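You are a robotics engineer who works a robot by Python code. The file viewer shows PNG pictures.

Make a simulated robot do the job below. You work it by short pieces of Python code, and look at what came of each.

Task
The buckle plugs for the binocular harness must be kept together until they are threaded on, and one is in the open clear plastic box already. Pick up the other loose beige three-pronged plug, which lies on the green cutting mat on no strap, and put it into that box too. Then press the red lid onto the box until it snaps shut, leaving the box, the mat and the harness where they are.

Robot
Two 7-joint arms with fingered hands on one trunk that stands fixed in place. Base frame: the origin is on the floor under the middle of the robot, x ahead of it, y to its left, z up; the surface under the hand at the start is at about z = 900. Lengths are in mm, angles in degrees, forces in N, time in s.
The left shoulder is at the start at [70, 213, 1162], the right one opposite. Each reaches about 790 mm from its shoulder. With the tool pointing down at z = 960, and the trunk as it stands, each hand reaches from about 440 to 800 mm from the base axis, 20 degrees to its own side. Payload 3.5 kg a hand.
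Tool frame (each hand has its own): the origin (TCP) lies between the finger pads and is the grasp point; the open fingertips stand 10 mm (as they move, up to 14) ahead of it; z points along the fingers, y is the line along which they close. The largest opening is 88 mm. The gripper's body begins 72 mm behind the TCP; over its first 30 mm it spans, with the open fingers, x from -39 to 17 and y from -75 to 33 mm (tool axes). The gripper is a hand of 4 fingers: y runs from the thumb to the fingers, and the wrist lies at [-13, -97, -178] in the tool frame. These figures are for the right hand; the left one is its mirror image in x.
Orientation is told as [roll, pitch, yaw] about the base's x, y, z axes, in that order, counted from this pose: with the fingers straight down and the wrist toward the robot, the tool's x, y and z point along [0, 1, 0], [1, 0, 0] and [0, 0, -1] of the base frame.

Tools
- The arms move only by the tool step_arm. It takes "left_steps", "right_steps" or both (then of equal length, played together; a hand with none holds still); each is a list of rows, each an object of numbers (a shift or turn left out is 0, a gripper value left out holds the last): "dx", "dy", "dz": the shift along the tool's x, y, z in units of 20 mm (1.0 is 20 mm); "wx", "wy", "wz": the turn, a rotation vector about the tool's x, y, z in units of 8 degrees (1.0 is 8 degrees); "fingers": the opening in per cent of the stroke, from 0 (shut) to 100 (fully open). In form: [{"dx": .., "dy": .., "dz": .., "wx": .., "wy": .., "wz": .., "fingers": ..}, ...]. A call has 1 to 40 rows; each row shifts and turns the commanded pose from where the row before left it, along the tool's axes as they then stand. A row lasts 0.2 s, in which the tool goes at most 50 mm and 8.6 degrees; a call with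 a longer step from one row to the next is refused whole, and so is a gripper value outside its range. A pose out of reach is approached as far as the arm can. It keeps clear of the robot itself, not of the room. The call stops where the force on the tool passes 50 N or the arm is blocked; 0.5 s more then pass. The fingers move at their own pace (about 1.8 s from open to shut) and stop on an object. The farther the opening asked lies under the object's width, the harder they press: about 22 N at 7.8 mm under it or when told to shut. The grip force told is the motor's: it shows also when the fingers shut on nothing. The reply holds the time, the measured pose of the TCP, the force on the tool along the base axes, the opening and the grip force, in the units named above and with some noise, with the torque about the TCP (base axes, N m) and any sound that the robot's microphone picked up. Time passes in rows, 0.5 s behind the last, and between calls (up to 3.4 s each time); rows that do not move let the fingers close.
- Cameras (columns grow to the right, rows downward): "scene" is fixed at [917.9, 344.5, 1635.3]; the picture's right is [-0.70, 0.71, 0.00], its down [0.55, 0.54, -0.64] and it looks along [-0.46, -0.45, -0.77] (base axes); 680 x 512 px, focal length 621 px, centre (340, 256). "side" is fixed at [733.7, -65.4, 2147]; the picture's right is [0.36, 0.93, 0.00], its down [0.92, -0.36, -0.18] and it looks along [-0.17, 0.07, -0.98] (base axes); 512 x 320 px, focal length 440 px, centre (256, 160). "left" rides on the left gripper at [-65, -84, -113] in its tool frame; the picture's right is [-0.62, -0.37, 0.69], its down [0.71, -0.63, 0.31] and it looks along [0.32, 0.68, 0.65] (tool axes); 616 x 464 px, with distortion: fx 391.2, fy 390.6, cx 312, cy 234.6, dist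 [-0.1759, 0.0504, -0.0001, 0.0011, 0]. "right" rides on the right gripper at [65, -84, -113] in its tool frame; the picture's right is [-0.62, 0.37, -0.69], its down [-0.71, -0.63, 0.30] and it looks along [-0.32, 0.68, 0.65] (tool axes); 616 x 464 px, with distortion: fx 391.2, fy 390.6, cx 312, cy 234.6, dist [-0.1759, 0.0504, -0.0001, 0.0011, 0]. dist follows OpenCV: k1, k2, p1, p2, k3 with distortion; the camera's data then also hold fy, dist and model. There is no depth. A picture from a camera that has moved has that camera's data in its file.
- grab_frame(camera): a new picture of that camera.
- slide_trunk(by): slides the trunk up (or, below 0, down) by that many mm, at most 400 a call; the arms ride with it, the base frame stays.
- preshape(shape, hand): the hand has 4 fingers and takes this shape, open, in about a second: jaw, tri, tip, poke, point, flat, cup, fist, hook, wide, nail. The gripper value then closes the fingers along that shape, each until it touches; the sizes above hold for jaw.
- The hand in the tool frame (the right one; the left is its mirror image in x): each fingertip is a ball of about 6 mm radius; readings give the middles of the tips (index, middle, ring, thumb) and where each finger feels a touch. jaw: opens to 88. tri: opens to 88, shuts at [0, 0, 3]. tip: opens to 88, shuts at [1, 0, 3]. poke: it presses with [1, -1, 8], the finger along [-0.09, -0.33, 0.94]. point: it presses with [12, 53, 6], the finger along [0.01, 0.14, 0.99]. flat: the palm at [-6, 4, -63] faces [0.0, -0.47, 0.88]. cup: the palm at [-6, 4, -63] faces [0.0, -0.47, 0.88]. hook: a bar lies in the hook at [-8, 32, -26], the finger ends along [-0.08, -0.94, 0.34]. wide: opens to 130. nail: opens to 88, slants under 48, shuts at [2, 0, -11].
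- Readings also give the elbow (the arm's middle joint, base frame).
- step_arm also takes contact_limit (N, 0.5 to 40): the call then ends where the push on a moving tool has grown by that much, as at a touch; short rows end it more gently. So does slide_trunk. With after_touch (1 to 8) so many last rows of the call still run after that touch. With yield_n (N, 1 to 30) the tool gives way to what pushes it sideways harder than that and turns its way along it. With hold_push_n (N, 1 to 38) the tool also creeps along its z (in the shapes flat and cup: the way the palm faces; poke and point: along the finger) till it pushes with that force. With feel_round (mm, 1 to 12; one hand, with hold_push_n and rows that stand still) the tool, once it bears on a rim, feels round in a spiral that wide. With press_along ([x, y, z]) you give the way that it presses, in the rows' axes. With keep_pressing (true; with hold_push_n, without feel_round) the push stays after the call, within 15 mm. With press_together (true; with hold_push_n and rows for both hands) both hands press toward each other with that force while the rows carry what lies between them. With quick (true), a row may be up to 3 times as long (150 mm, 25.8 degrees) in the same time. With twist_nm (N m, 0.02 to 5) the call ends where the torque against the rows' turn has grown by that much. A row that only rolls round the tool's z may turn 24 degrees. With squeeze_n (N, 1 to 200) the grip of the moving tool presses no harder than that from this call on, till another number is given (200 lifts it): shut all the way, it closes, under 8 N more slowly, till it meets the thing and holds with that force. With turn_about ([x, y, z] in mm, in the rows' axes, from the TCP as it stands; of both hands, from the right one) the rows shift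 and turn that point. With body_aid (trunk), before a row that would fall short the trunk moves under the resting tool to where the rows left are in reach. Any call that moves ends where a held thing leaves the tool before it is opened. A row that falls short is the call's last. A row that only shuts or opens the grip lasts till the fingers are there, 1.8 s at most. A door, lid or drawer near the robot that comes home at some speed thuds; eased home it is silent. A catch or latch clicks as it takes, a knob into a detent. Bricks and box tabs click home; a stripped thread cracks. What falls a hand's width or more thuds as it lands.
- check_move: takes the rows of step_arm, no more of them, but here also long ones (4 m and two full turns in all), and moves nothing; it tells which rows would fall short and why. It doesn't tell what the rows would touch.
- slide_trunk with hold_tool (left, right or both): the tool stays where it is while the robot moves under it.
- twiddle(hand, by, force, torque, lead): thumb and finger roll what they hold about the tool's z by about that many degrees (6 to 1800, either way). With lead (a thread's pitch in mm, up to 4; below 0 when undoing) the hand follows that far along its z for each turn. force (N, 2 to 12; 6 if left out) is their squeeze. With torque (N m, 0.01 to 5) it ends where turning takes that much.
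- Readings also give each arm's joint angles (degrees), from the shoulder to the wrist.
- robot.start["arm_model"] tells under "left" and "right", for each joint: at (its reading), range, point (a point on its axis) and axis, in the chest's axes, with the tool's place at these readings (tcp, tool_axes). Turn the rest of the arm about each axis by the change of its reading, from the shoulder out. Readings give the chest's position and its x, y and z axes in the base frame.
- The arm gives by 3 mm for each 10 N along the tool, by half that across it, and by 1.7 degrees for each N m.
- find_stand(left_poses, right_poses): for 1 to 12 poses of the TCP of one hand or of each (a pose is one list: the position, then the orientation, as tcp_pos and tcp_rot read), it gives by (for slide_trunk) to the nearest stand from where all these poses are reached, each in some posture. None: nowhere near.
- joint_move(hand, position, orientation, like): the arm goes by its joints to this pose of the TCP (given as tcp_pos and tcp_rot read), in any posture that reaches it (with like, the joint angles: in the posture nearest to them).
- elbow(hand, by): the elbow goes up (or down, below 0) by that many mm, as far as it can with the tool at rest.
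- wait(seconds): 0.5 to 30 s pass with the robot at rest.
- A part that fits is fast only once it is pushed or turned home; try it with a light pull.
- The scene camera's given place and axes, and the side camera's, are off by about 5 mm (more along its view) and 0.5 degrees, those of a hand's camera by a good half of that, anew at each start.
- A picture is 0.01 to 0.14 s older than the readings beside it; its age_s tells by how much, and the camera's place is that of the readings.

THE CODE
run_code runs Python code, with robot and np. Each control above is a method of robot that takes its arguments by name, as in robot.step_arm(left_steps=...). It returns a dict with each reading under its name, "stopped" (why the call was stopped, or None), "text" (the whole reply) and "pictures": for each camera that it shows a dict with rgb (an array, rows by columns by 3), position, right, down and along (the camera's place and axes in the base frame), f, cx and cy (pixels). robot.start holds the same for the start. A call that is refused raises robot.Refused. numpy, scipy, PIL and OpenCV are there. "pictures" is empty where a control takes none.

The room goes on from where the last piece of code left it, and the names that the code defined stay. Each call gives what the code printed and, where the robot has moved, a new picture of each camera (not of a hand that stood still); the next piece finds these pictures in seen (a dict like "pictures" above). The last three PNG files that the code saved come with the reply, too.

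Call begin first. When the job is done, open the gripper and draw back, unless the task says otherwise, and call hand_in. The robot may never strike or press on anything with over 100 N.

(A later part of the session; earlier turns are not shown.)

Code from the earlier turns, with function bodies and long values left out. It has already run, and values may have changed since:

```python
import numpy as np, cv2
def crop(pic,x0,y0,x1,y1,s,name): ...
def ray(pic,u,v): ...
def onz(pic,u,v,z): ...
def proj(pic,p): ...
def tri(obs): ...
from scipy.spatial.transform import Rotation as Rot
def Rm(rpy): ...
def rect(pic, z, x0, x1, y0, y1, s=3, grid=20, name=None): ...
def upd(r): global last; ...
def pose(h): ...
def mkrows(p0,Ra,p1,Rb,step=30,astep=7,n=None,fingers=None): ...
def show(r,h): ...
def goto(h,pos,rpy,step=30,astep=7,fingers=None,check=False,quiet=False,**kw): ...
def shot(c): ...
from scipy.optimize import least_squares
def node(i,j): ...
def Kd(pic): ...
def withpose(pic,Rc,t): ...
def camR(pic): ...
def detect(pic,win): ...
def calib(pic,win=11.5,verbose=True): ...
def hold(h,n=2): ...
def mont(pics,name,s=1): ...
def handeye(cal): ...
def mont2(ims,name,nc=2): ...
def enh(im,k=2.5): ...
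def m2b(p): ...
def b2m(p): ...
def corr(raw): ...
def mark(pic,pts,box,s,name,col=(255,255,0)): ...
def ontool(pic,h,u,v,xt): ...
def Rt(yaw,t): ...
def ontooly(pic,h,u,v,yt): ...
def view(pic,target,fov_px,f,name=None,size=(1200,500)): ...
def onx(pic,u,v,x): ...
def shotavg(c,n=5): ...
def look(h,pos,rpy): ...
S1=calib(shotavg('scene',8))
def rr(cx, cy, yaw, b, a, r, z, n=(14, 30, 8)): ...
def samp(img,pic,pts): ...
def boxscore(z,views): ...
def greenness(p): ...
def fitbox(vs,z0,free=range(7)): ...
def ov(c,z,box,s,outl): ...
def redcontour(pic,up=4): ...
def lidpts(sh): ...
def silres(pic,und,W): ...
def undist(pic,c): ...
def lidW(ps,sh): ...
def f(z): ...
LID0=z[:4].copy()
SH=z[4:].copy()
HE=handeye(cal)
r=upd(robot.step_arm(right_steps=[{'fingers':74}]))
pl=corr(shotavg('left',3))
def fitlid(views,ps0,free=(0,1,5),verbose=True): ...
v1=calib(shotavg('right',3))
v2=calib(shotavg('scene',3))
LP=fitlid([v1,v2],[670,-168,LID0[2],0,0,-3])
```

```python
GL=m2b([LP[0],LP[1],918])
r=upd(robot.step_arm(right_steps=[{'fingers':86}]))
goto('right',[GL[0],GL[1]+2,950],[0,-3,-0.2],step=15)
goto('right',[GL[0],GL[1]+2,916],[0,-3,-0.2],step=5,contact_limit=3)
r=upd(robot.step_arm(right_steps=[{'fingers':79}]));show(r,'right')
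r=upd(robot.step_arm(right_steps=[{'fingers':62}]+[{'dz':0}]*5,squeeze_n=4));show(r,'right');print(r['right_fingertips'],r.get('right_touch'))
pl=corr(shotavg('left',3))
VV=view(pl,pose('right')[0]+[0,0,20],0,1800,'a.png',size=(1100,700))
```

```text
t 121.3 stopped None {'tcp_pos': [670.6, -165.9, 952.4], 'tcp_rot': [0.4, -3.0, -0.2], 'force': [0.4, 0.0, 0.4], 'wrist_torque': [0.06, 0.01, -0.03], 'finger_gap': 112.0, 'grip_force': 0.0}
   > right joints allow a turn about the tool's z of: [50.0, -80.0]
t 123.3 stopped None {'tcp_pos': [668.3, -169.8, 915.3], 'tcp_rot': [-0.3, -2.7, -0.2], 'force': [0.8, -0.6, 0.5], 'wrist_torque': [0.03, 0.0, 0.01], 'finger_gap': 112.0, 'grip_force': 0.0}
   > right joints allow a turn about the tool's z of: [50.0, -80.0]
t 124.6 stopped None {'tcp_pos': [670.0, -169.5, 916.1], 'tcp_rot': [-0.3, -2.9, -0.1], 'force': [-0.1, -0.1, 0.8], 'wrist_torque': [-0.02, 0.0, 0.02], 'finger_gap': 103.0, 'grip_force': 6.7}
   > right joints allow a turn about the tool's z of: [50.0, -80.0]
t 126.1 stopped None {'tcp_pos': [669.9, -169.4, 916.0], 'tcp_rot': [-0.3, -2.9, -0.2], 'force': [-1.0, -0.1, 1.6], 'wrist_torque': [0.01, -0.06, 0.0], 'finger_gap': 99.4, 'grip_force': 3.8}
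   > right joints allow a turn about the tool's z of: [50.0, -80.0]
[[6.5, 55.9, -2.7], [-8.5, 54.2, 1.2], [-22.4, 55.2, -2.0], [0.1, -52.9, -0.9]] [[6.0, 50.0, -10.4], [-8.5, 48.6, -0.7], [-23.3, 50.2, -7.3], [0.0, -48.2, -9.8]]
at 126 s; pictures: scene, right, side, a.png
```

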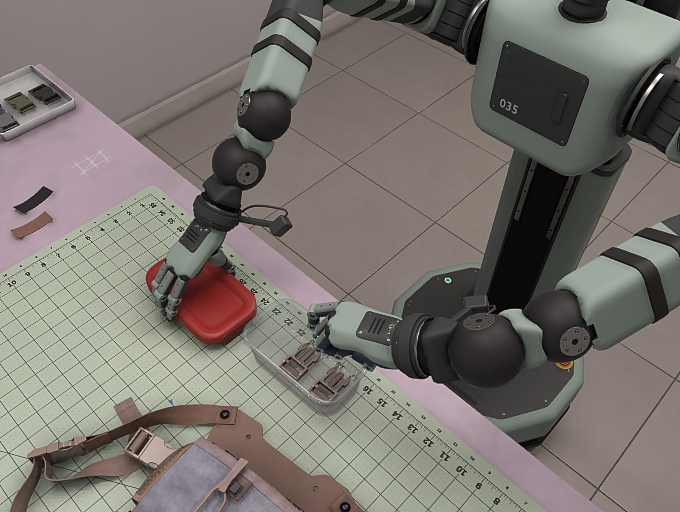

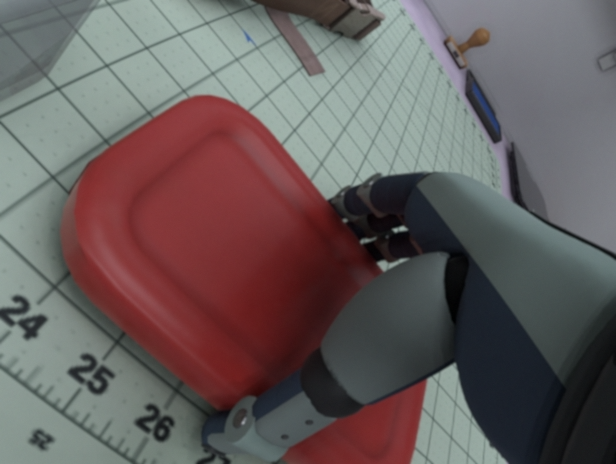

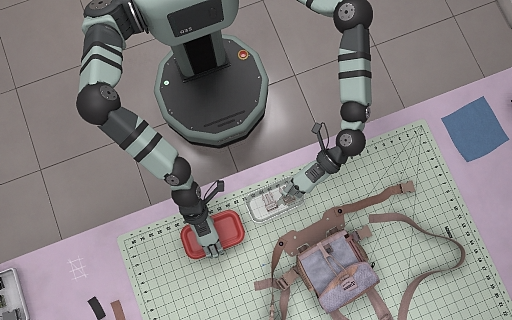

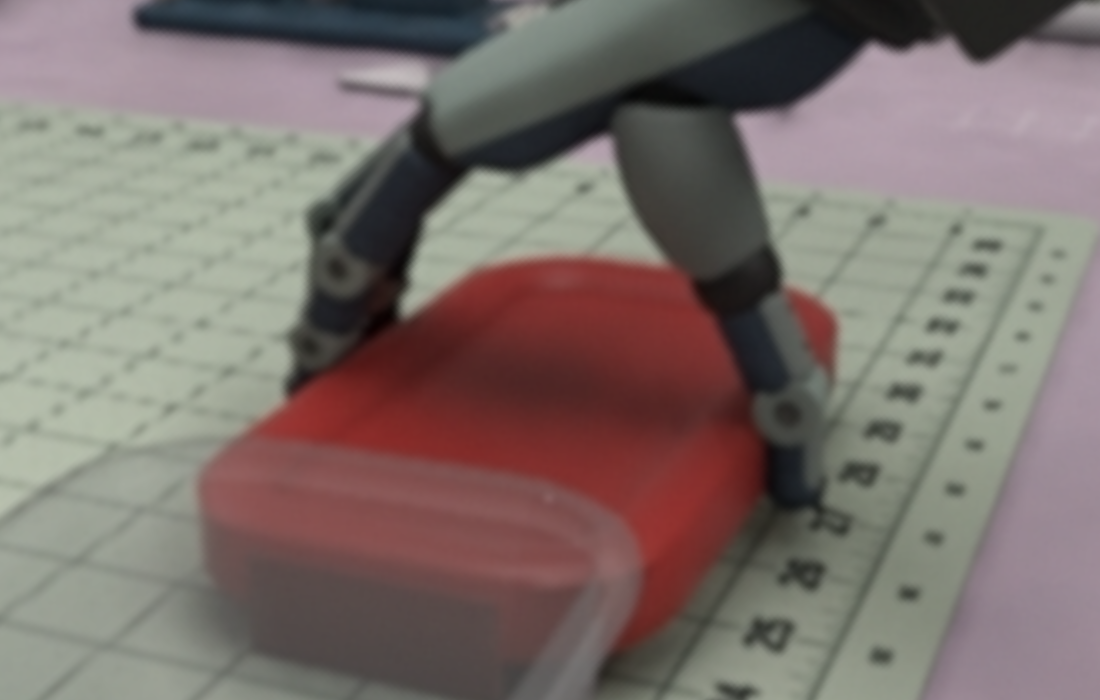

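```python
r=upd(robot.step_arm(right_steps=[{'dz':-0.1}]*5+[{'dz':0}]*2));show(r,'right');print(r['right_fingertips'],r.get('right_touch'))
a1=shot('right')
r=upd(robot.wait(seconds=3));show(r,'right');print(r['right_fingertips'],r.get('right_touch'))
a2=shot('right')
pl=corr(shotavg('left',3))
VV=view(pl,pose('right')[0]+[0,0,20],0,1800,'a.png',size=(1100,700))
mont([a1,a2],'b.png')
```

```text
t 127.8 stopped None {'tcp_pos': [668.1, -169.1, 924.7], 'tcp_rot': [-0.4, -2.8, -0.2], 'force': [0.5, -0.1, -0.4], 'wrist_torque': [0.01, 0.02, 0.01], 'finger_gap': 97.6, 'grip_force': 4.0}
   > right joints allow a turn about the tool's z of: [50.0, -80.0]
[[4.6, 57.6, -2.1], [-8.5, 54.2, 1.2], [-22.4, 55.2, -2.0], [0.1, -52.9, -0.9]] [[6.5, 50.3, -7.5], [-8.8, 48.2, 1.8], [-24.3, 50.2, -6.5], [0.2, -48.3, -7.8]]
t 130.8 stopped None {'tcp_pos': [668.0, -168.8, 924.9], 'tcp_rot': [-0.4, -2.8, -0.2], 'force': [-0.5, 0.1, -0.8], 'wrist_torque': [0.0, -0.02, 0.05], 'finger_gap': 97.5, 'grip_force': 3.6}
[[5.2, 55.4, -1.2], [-8.5, 54.2, 1.2], [-23.4, 53.7, -1.3], [-1.6, -52.7, -0.8]] [[4.7, 49.4, -7.6], [-9.5, 48.8, 1.5], [-23.3, 49.4, -6.4], [0.0, -47.9, -8.8]]
at 131 s; pictures: scene, right, side, a.png, b.png
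```

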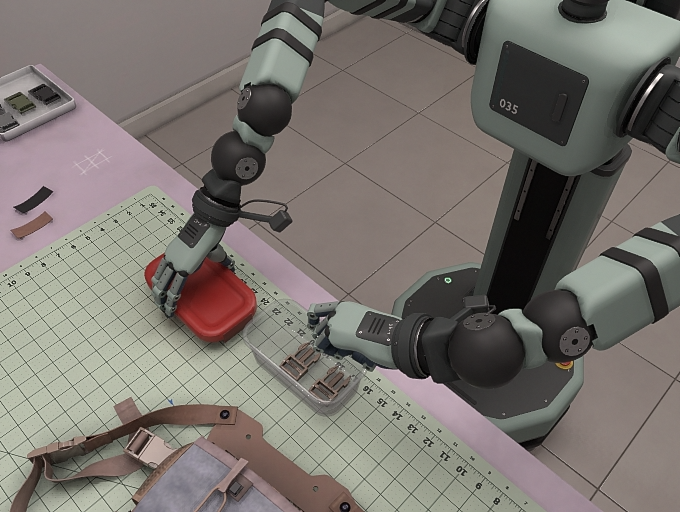

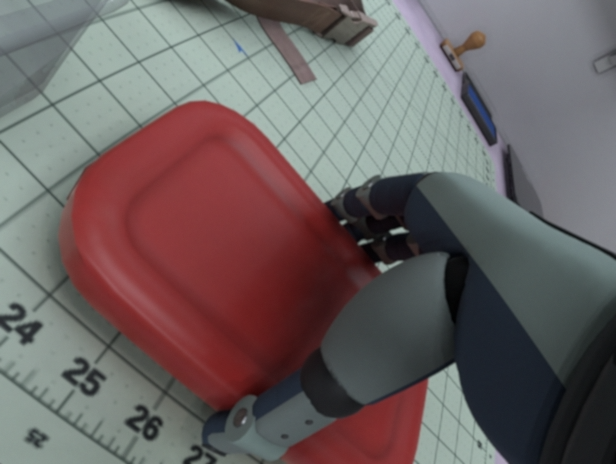

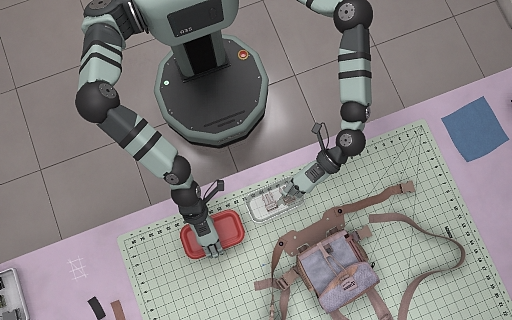

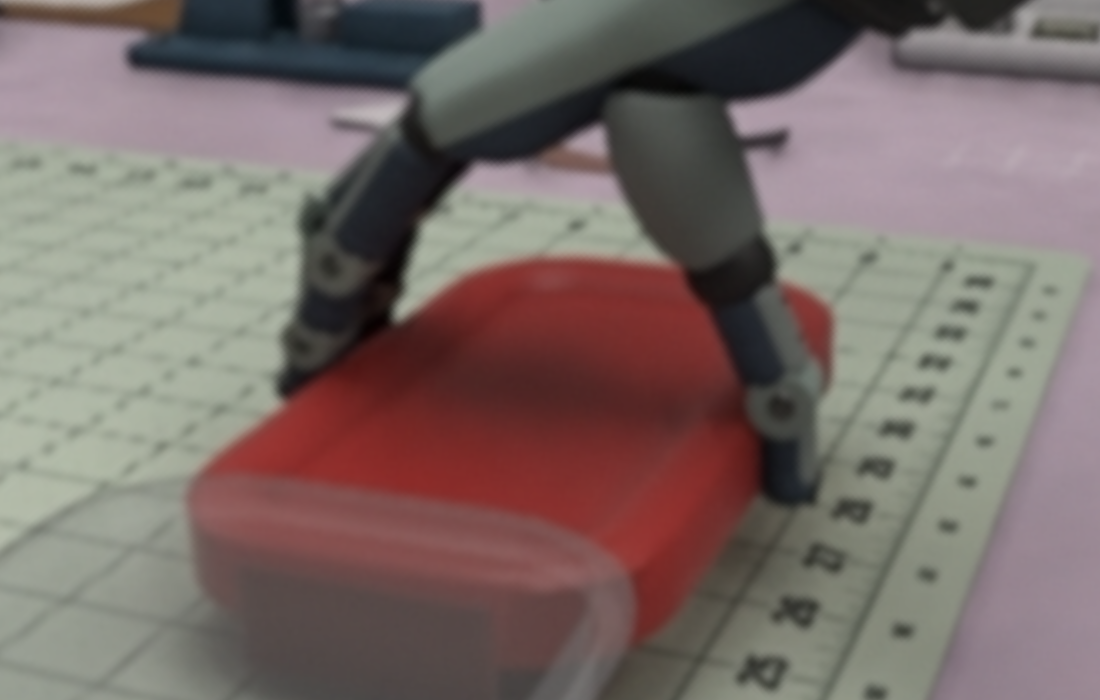

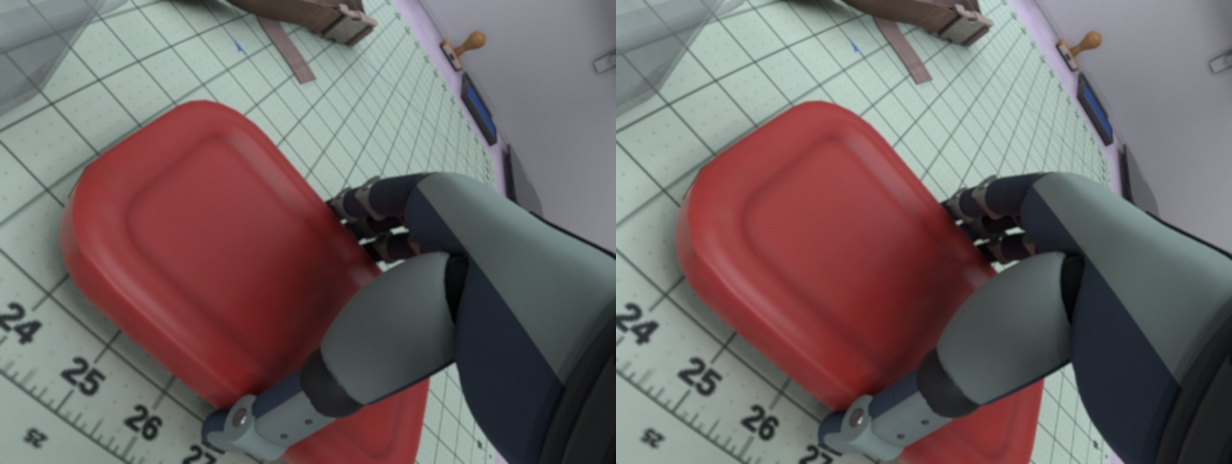

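```python
goto('left',[630,200,1010],[0,-25,-70],quiet=True)
goto('left',[625,205,985],[0,-25,-70])
p0,Ra=pose('right')
goto('right',p0+[0,0,70],Ra,step=8)
r=hold('right',3);show(r,'right');print(r.get('right_touch'))
def tomat(raw):
    c=corr(raw);Rz=Rot.from_rotvec([0,0,-np.radians(HE[3])]).as_matrix()
    return withpose(c,Rz@camR(c),b2m(c['position']))
def trio(n=3):
    out=[]
    for c in('right','left','scene'):
        raw=shotavg(c,n)
        if c=='scene': q=withpose(raw,camR(S1),S1['position'])
        else:
            q=tomat(raw)
            try:
                k=calib(q,win=4)
                if len(k['X'])>=15 and np.linalg.norm(k['position']-q['position'])<4: q=k
            except Exception as e: print('no calib',c)
        out.append(q)
    return out
T=trio()
p0,Ra=pose('right');pm=b2m(p0)
LP=fitlid(T,[pm[0],pm[1],pm[2]-7,0,0,0],free=range(6));print(pm)
def ovl(pic,pts,box,s): return mark(pic,pts,box,s,None)
def showfit(T,LP):
    W=lidW(LP,SH)[:96];ims=[]
    for p in T:
        uv=proj(p,W);c=np.clip((uv.min(0)+uv.max(0))/2,[200,200],[p['rgb'].shape[1]-200,p['rgb'].shape[0]-200]).astype(int)
        ims.append(ovl(p,W,(c[0]-200,c[1]-200,c[0]+200,c[1]+200),2))
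    mont2(ims,'a.png',2)
showfit(T,LP)
```

```text
t 133.2 stopped None {'tcp_pos': [625.6, 204.7, 986.0], 'tcp_rot': [0.4, -24.8, -70.3], 'force': [-0.6, 1.1, -0.6], 'wrist_torque': [0.01, 0.0, 0.02], 'finger_gap': 38.8, 'grip_force': 0.1}
   > left joints allow a turn about the tool's z of: [30.0, -160.0]
t 135.6 stopped None {'tcp_pos': [667.2, -169.1, 993.5], 'tcp_rot': [-0.4, -2.8, -0.2], 'force': [-0.2, -0.1, -0.2], 'wrist_torque': [0.0, -0.01, 0.01], 'finger_gap': 98.0, 'grip_force': 3.7}
   > right joints allow a turn about the tool's z of: [50.0, -80.0]
t 136.2 stopped None {'tcp_pos': [667.2, -169.0, 993.3], 'tcp_rot': [-0.4, -2.8, -0.2], 'force': [-0.1, -0.2, -0.9], 'wrist_torque': [0.0, -0.03, 0.0], 'finger_gap': 98.0, 'grip_force': 3.2}
   > right joints allow a turn about the tool's z of: [50.0, -80.0]
[[5.3, 49.8, -8.1], [-8.6, 48.9, 0.7], [-23.4, 49.1, -5.8], [0.3, -48.5, -9.0]]
right n 13 med 0.06 dpos [0.  0.4 1. ] drot [-0.   -0.01 -0.07]
left n 29 med 0.13 dpos [ 0.4  1.2 -0.2] drot [-0.   -0.04  0.01]
lid [ 6.6832e+02 -1.7011e+02  9.8644e+02 -1.0800e+00  8.1000e-01 -6.1000e-01] [(484, 0.59), (82, 0.52), (103, 0.6)]
[ 665.94447581 -168.83455883  992.61626767]
at 136 s; pictures: scene, right, left, side, a.png
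```

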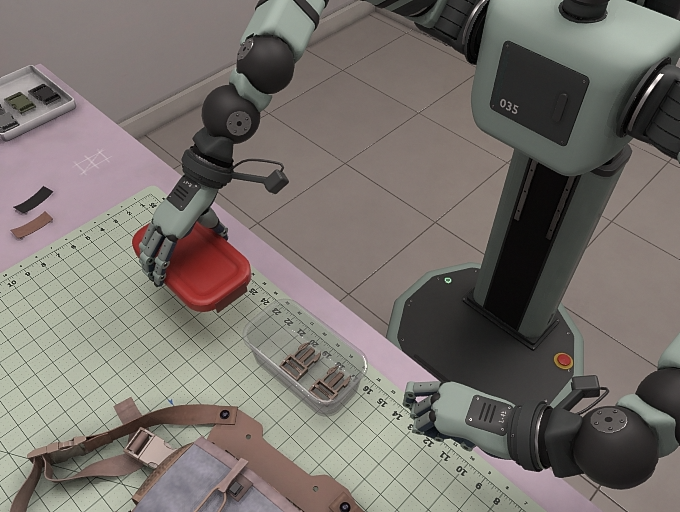

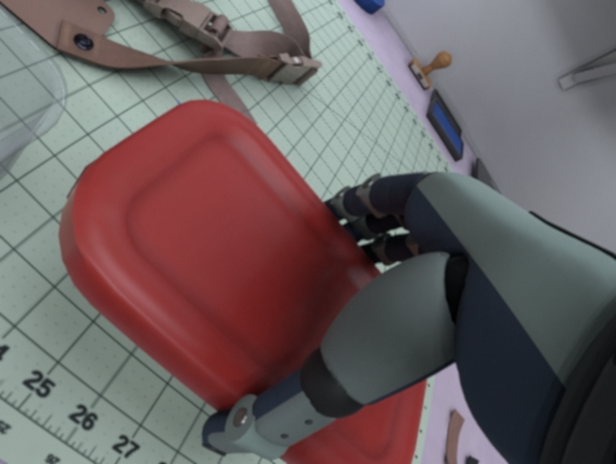

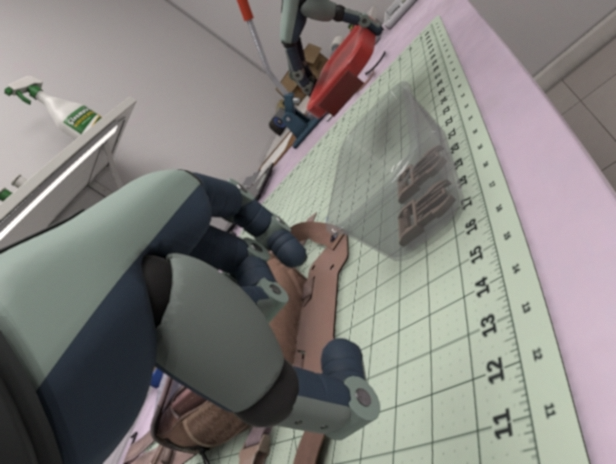

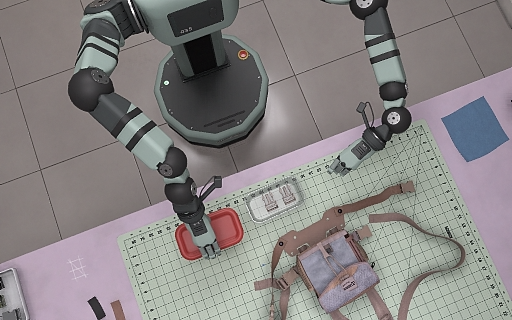

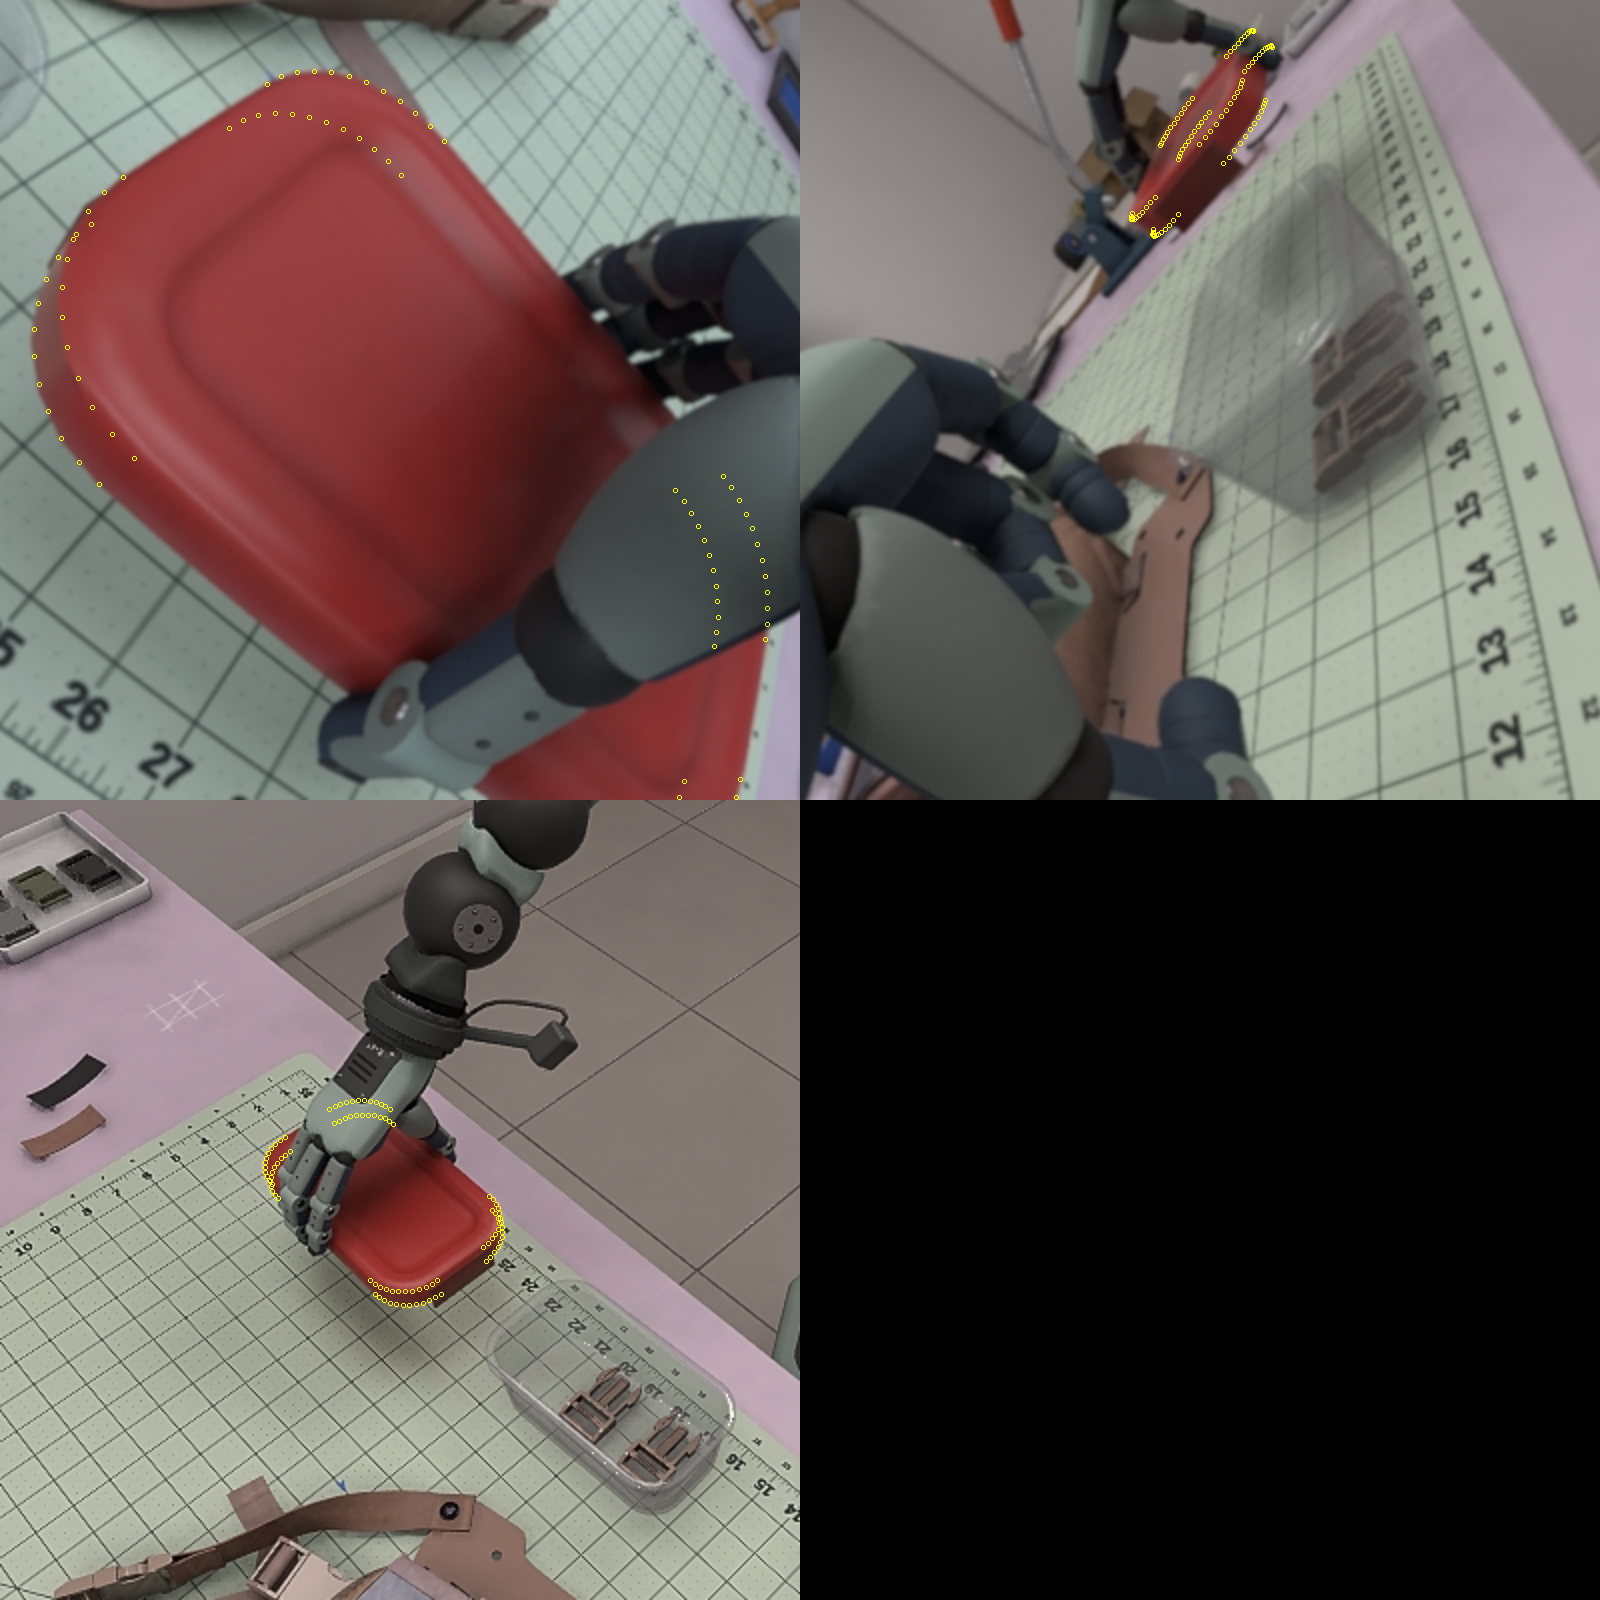

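```python
def lidmove(LP,tgt,**kw):
    p0,Ra=pose('right')
    D=Rot.from_euler('xyz',tgt[3:],degrees=True).as_matrix()@Rot.from_euler('xyz',LP[3:],degrees=True).as_matrix().T
    p1=m2b(tgt[:3])+D@(p0-m2b(LP[:3]))
    return goto('right',p1,D@Ra,**kw)
BC=np.array([645.3,23.5]);BY=2.55
tg=np.array([BC[0],BC[1],986,0,0,BY])
lidmove(LP,tg,step=14)
r=hold('right',3);show(r,'right');print(r.get('right_touch'))
T=trio()
LP=fitlid(T,tg,free=range(6));showfit(T,LP)
fitlid(T[1:],LP,free=range(6));
```

```text
t 140.1 stopped None {'tcp_pos': [645.0, 24.7, 995.0], 'tcp_rot': [1.0, -3.6, 2.9], 'force': [-0.2, -0.4, 0.5], 'wrist_torque': [0.0, 0.01, 0.01], 'finger_gap': 97.0, 'grip_force': 4.1}
   > right joints allow a turn about the tool's z of: [20.0, -80.0]
t 141.0 stopped None {'tcp_pos': [645.0, 24.5, 994.9], 'tcp_rot': [1.0, -3.6, 2.9], 'force': [0.5, 0.4, -0.2], 'wrist_torque': [-0.03, 0.0, -0.01], 'finger_gap': 97.6, 'grip_force': 4.3}
   > right joints allow a turn about the tool's z of: [20.0, -80.0]
[[6.3, 50.1, -8.0], [-9.3, 48.6, 1.3], [-24.2, 50.8, -6.1], [0.8, -48.1, -7.9]]
right n 20 med 0.12 dpos [-0.1  1.1 -0.5] drot [-0.12 -0.07 -0.04]
left n 29 med 0.14 dpos [ 0.5  1.4 -0.2] drot [-0.04 -0.01 -0.01]
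lid [ 6.4450e+02  2.4250e+01  9.8863e+02 -1.1400e+00 -1.8000e-01  2.4200e+00] [(473, 0.59), (165, 0.65), (194, 0.51)]
lid [ 6.4498e+02  2.4230e+01  9.8873e+02 -1.3200e+00  2.6000e-01  2.3500e+00] [(165, 0.72), (194, 0.56)]
at 141 s; pictures: scene, right, side, a.png
```

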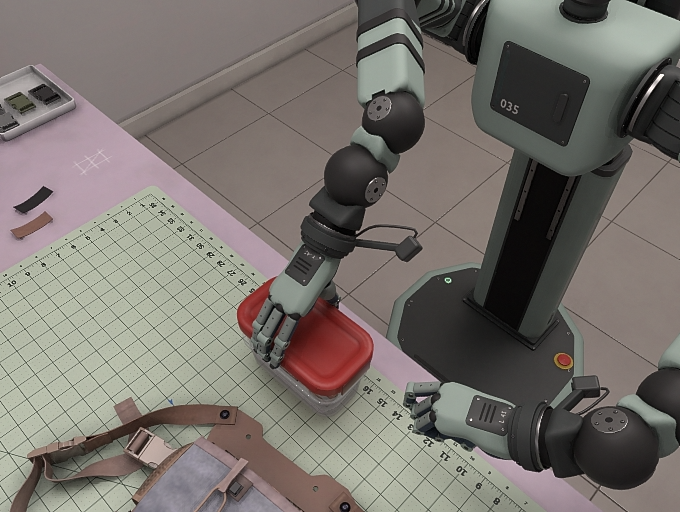

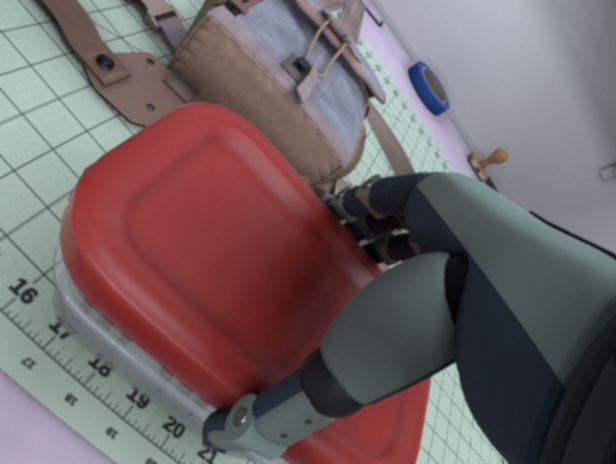

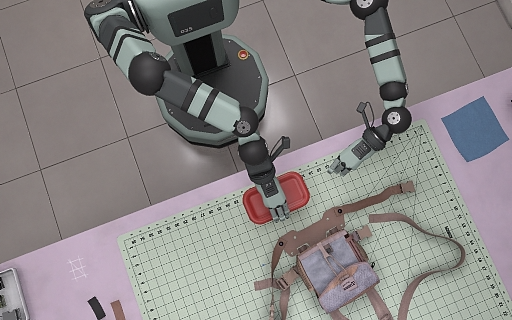

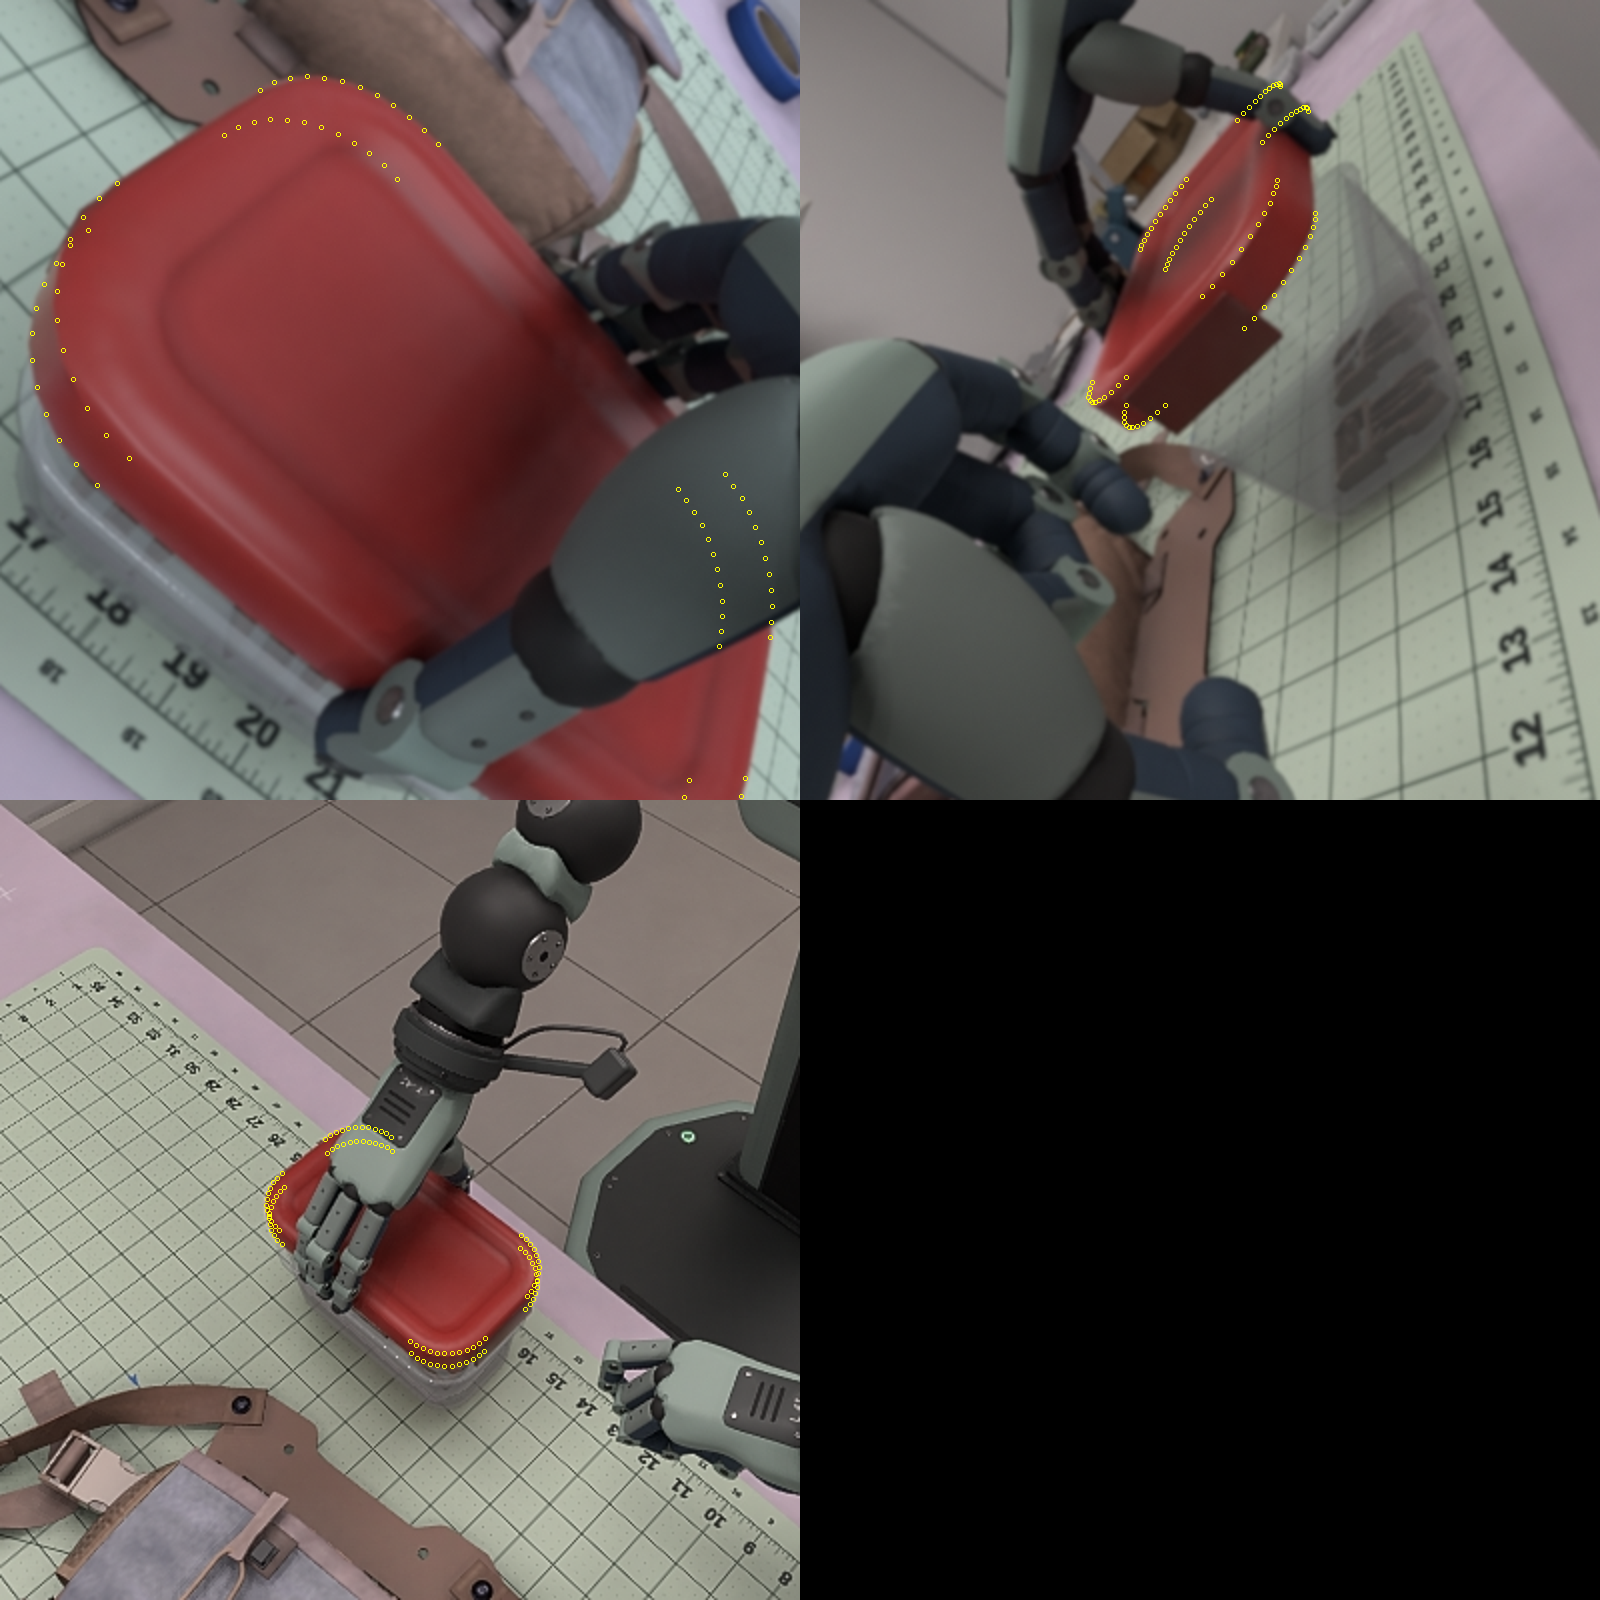

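```python
LP[:2]=[644.7,24.2];LP[4]=0
tg=np.array([BC[0],BC[1],974.5,0,0,BY])
lidmove(LP,tg,step=3,contact_limit=2)
r=hold('right',2);show(r,'right')
T=trio(2)
LP=fitlid(T,tg,free=range(6));showfit(T,LP)
fitlid(T[1:],LP,free=range(6));
```

```text
t 142.5 stopped None {'tcp_pos': [645.9, 21.7, 982.9], 'tcp_rot': [1.9, -3.8, 3.2], 'force': [0.1, 0.8, -0.4], 'wrist_torque': [-0.02, -0.08, 0.0], 'finger_gap': 98.4, 'grip_force': 3.8}
   > right joints allow a turn about the tool's z of: [20.0, -80.0]
t 143.0 stopped None {'tcp_pos': [646.0, 21.6, 983.0], 'tcp_rot': [1.9, -3.8, 3.2], 'force': [-0.6, -0.2, 0.6], 'wrist_torque': [0.03, 0.0, -0.01], 'finger_gap': 97.8, 'grip_force': 3.5}
   > right joints allow a turn about the tool's z of: [20.0, -80.0]
right n 16 med 0.11 dpos [-0.  -1.2 -0.8] drot [0.   0.12 0.06]
left n 26 med 0.16 dpos [ 0.6  1.5 -0.1] drot [-0.03  0.   -0.02]
lid [ 6.4517e+02  2.1700e+01  9.7532e+02 -7.9000e-01 -4.8000e-01  3.0400e+00] [(477, 0.6), (164, 0.74), (190, 0.56)]
lid [ 6.4543e+02  2.2030e+01  9.7544e+02 -1.0100e+00 -6.0000e-02  3.1100e+00] [(164, 0.75), (190, 0.55)]
at 143 s; pictures: scene, right, side, a.png
```

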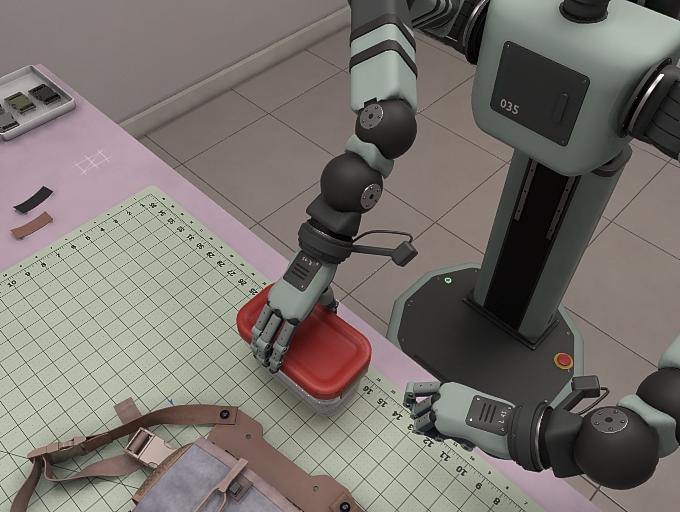

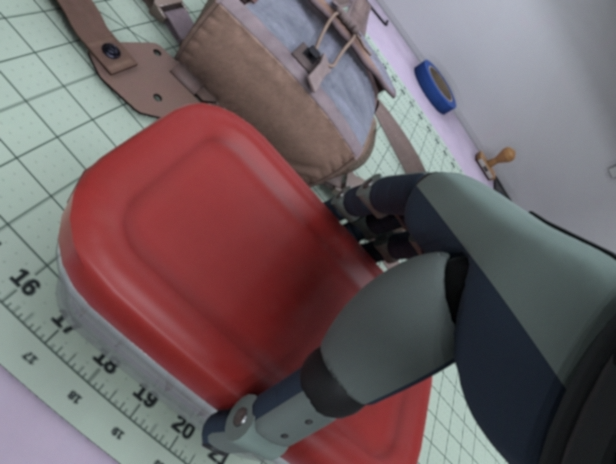

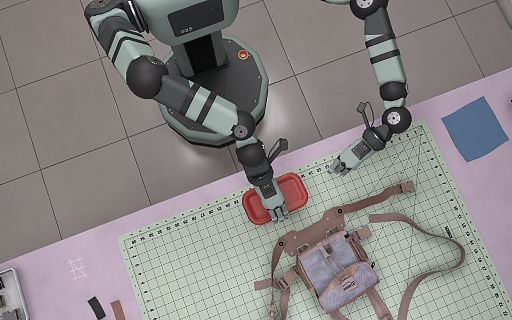

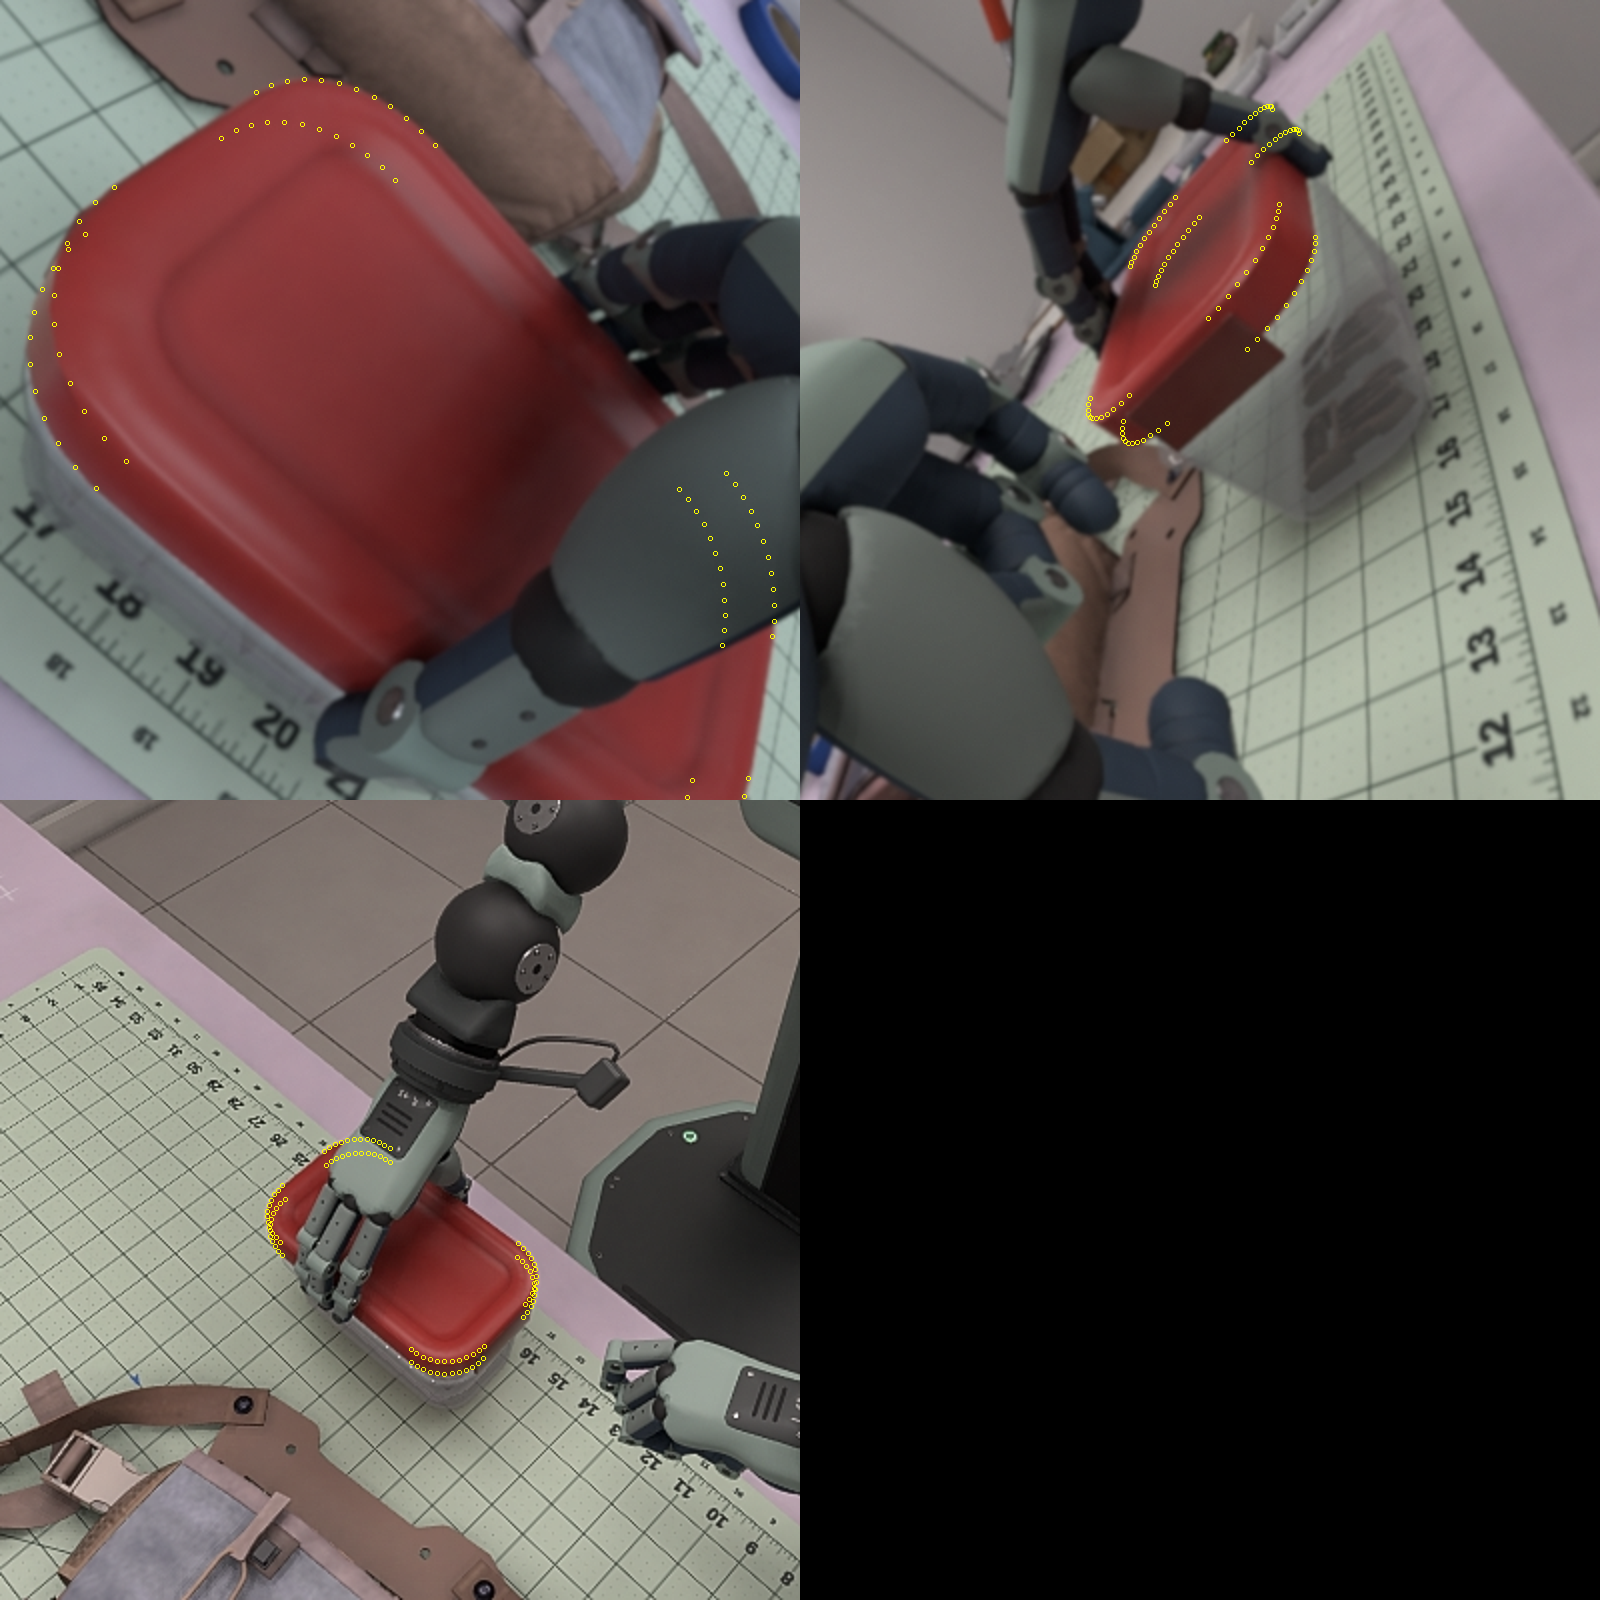

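```python
def measure(n=2):
    global T,LP
    T=trio(n);a=fitlid(T,LP,free=range(6));b=fitlid(T[1:],a,free=range(6));LP=(a+b)/2;return LP
LP[:]=[645.3,21.85,975.4,-0.9,-0.2,3.05]
tg=np.array([BC[0],BC[1]-0.3,974.0,0,0,BY+0.1])
lidmove(LP,tg,step=1,contact_limit=2)
r=hold('right',2);show(r,'right')
print(measure().round(2))
```

```text
t 143.7 stopped None {'tcp_pos': [646.0, 24.3, 979.6], 'tcp_rot': [2.8, -3.6, 2.6], 'force': [-0.4, -0.3, 0.4], 'wrist_torque': [-0.01, 0.0, -0.03], 'finger_gap': 97.9, 'grip_force': 3.8}
   > right joints allow a turn about the tool's z of: [20.0, -80.0]
t 144.2 stopped None {'tcp_pos': [646.0, 24.2, 979.7], 'tcp_rot': [2.8, -3.6, 2.6], 'force': [-0.1, 1.4, -1.4], 'wrist_torque': [0.0, 0.01, 0.0], 'finger_gap': 97.9, 'grip_force': 3.8}
   > right joints allow a turn about the tool's z of: [20.0, -80.0]
right n 15 med 0.15 dpos [-0.5 -1.3  0.1] drot [-0.03  0.1  -0.02]
left n 27 med 0.14 dpos [ 0.6  1.5 -0.2] drot [-0.05  0.01 -0.03]
lid [ 6.4545e+02  2.3250e+01  9.7340e+02 -6.0000e-02 -2.5000e-01  2.2300e+00] [(484, 0.6), (149, 0.76), (189, 0.54)]
lid [ 6.456e+02  2.365e+01  9.735e+02 -2.700e-01  1.700e-01  2.350e+00] [(149, 0.79), (189, 0.53)]
[ 6.4552e+02  2.3450e+01  9.7345e+02 -1.6000e-01 -4.0000e-02  2.2900e+00]
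at 144 s; pictures: scene, side
```

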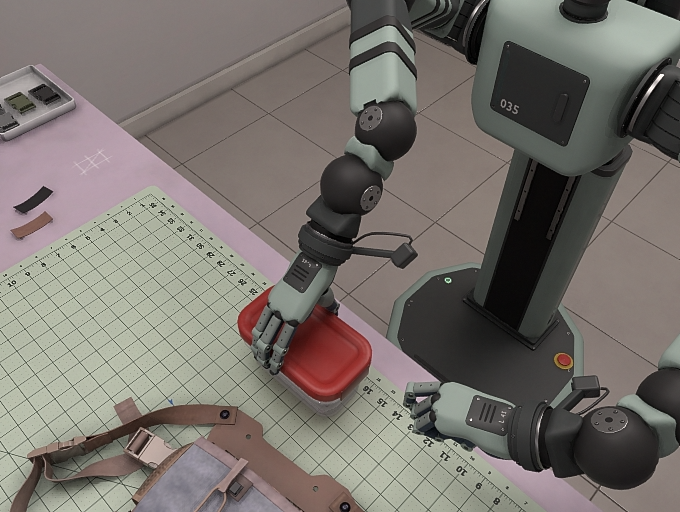

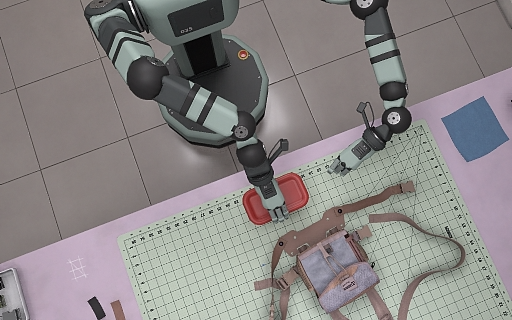

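```python
r=upd(robot.slide_trunk(by=-9,contact_limit=2.5));show(r,'right')
r=hold('right',3);show(r,'right')
LP[2]-=9
print(measure().round(2));showfit(T,LP)
```

```text
t 145.4 stopped None {'tcp_pos': [644.6, 23.5, 972.8], 'tcp_rot': [2.8, -3.6, 2.6], 'force': [0.4, 0.6, -1.4], 'wrist_torque': [0.02, 0.02, 0.0], 'finger_gap': 97.7, 'grip_force': 4.3}
t 146.1 stopped None {'tcp_pos': [644.4, 23.9, 972.9], 'tcp_rot': [2.8, -3.6, 2.6], 'force': [0.5, -0.6, -0.7], 'wrist_torque': [0.01, 0.0, -0.03], 'finger_gap': 97.7, 'grip_force': 4.0}
   > right joints allow a turn about the tool's z of: [20.0, -80.0]
right n 16 med 0.05 dpos [ 0.3  2.2 -0.9] drot [-0.07 -0.06 -0.09]
left n 24 med 0.11 dpos [ 0.5  0.7 -1.6] drot [ 0.05  0.03 -0.01]
lid [ 6.4464e+02  2.3430e+01  9.6415e+02 -2.0000e-02 -7.0000e-02  2.1800e+00] [(476, 0.59), (154, 0.78), (188, 0.54)]
lid [ 6.4494e+02  2.3330e+01  9.6425e+02 -2.4000e-01  3.2000e-01  2.1900e+00] [(154, 0.78), (188, 0.54)]
[ 6.4479e+02  2.3380e+01  9.6420e+02 -1.3000e-01  1.2000e-01  2.1900e+00]
at 146 s; pictures: scene, right, left, side, a.png
```

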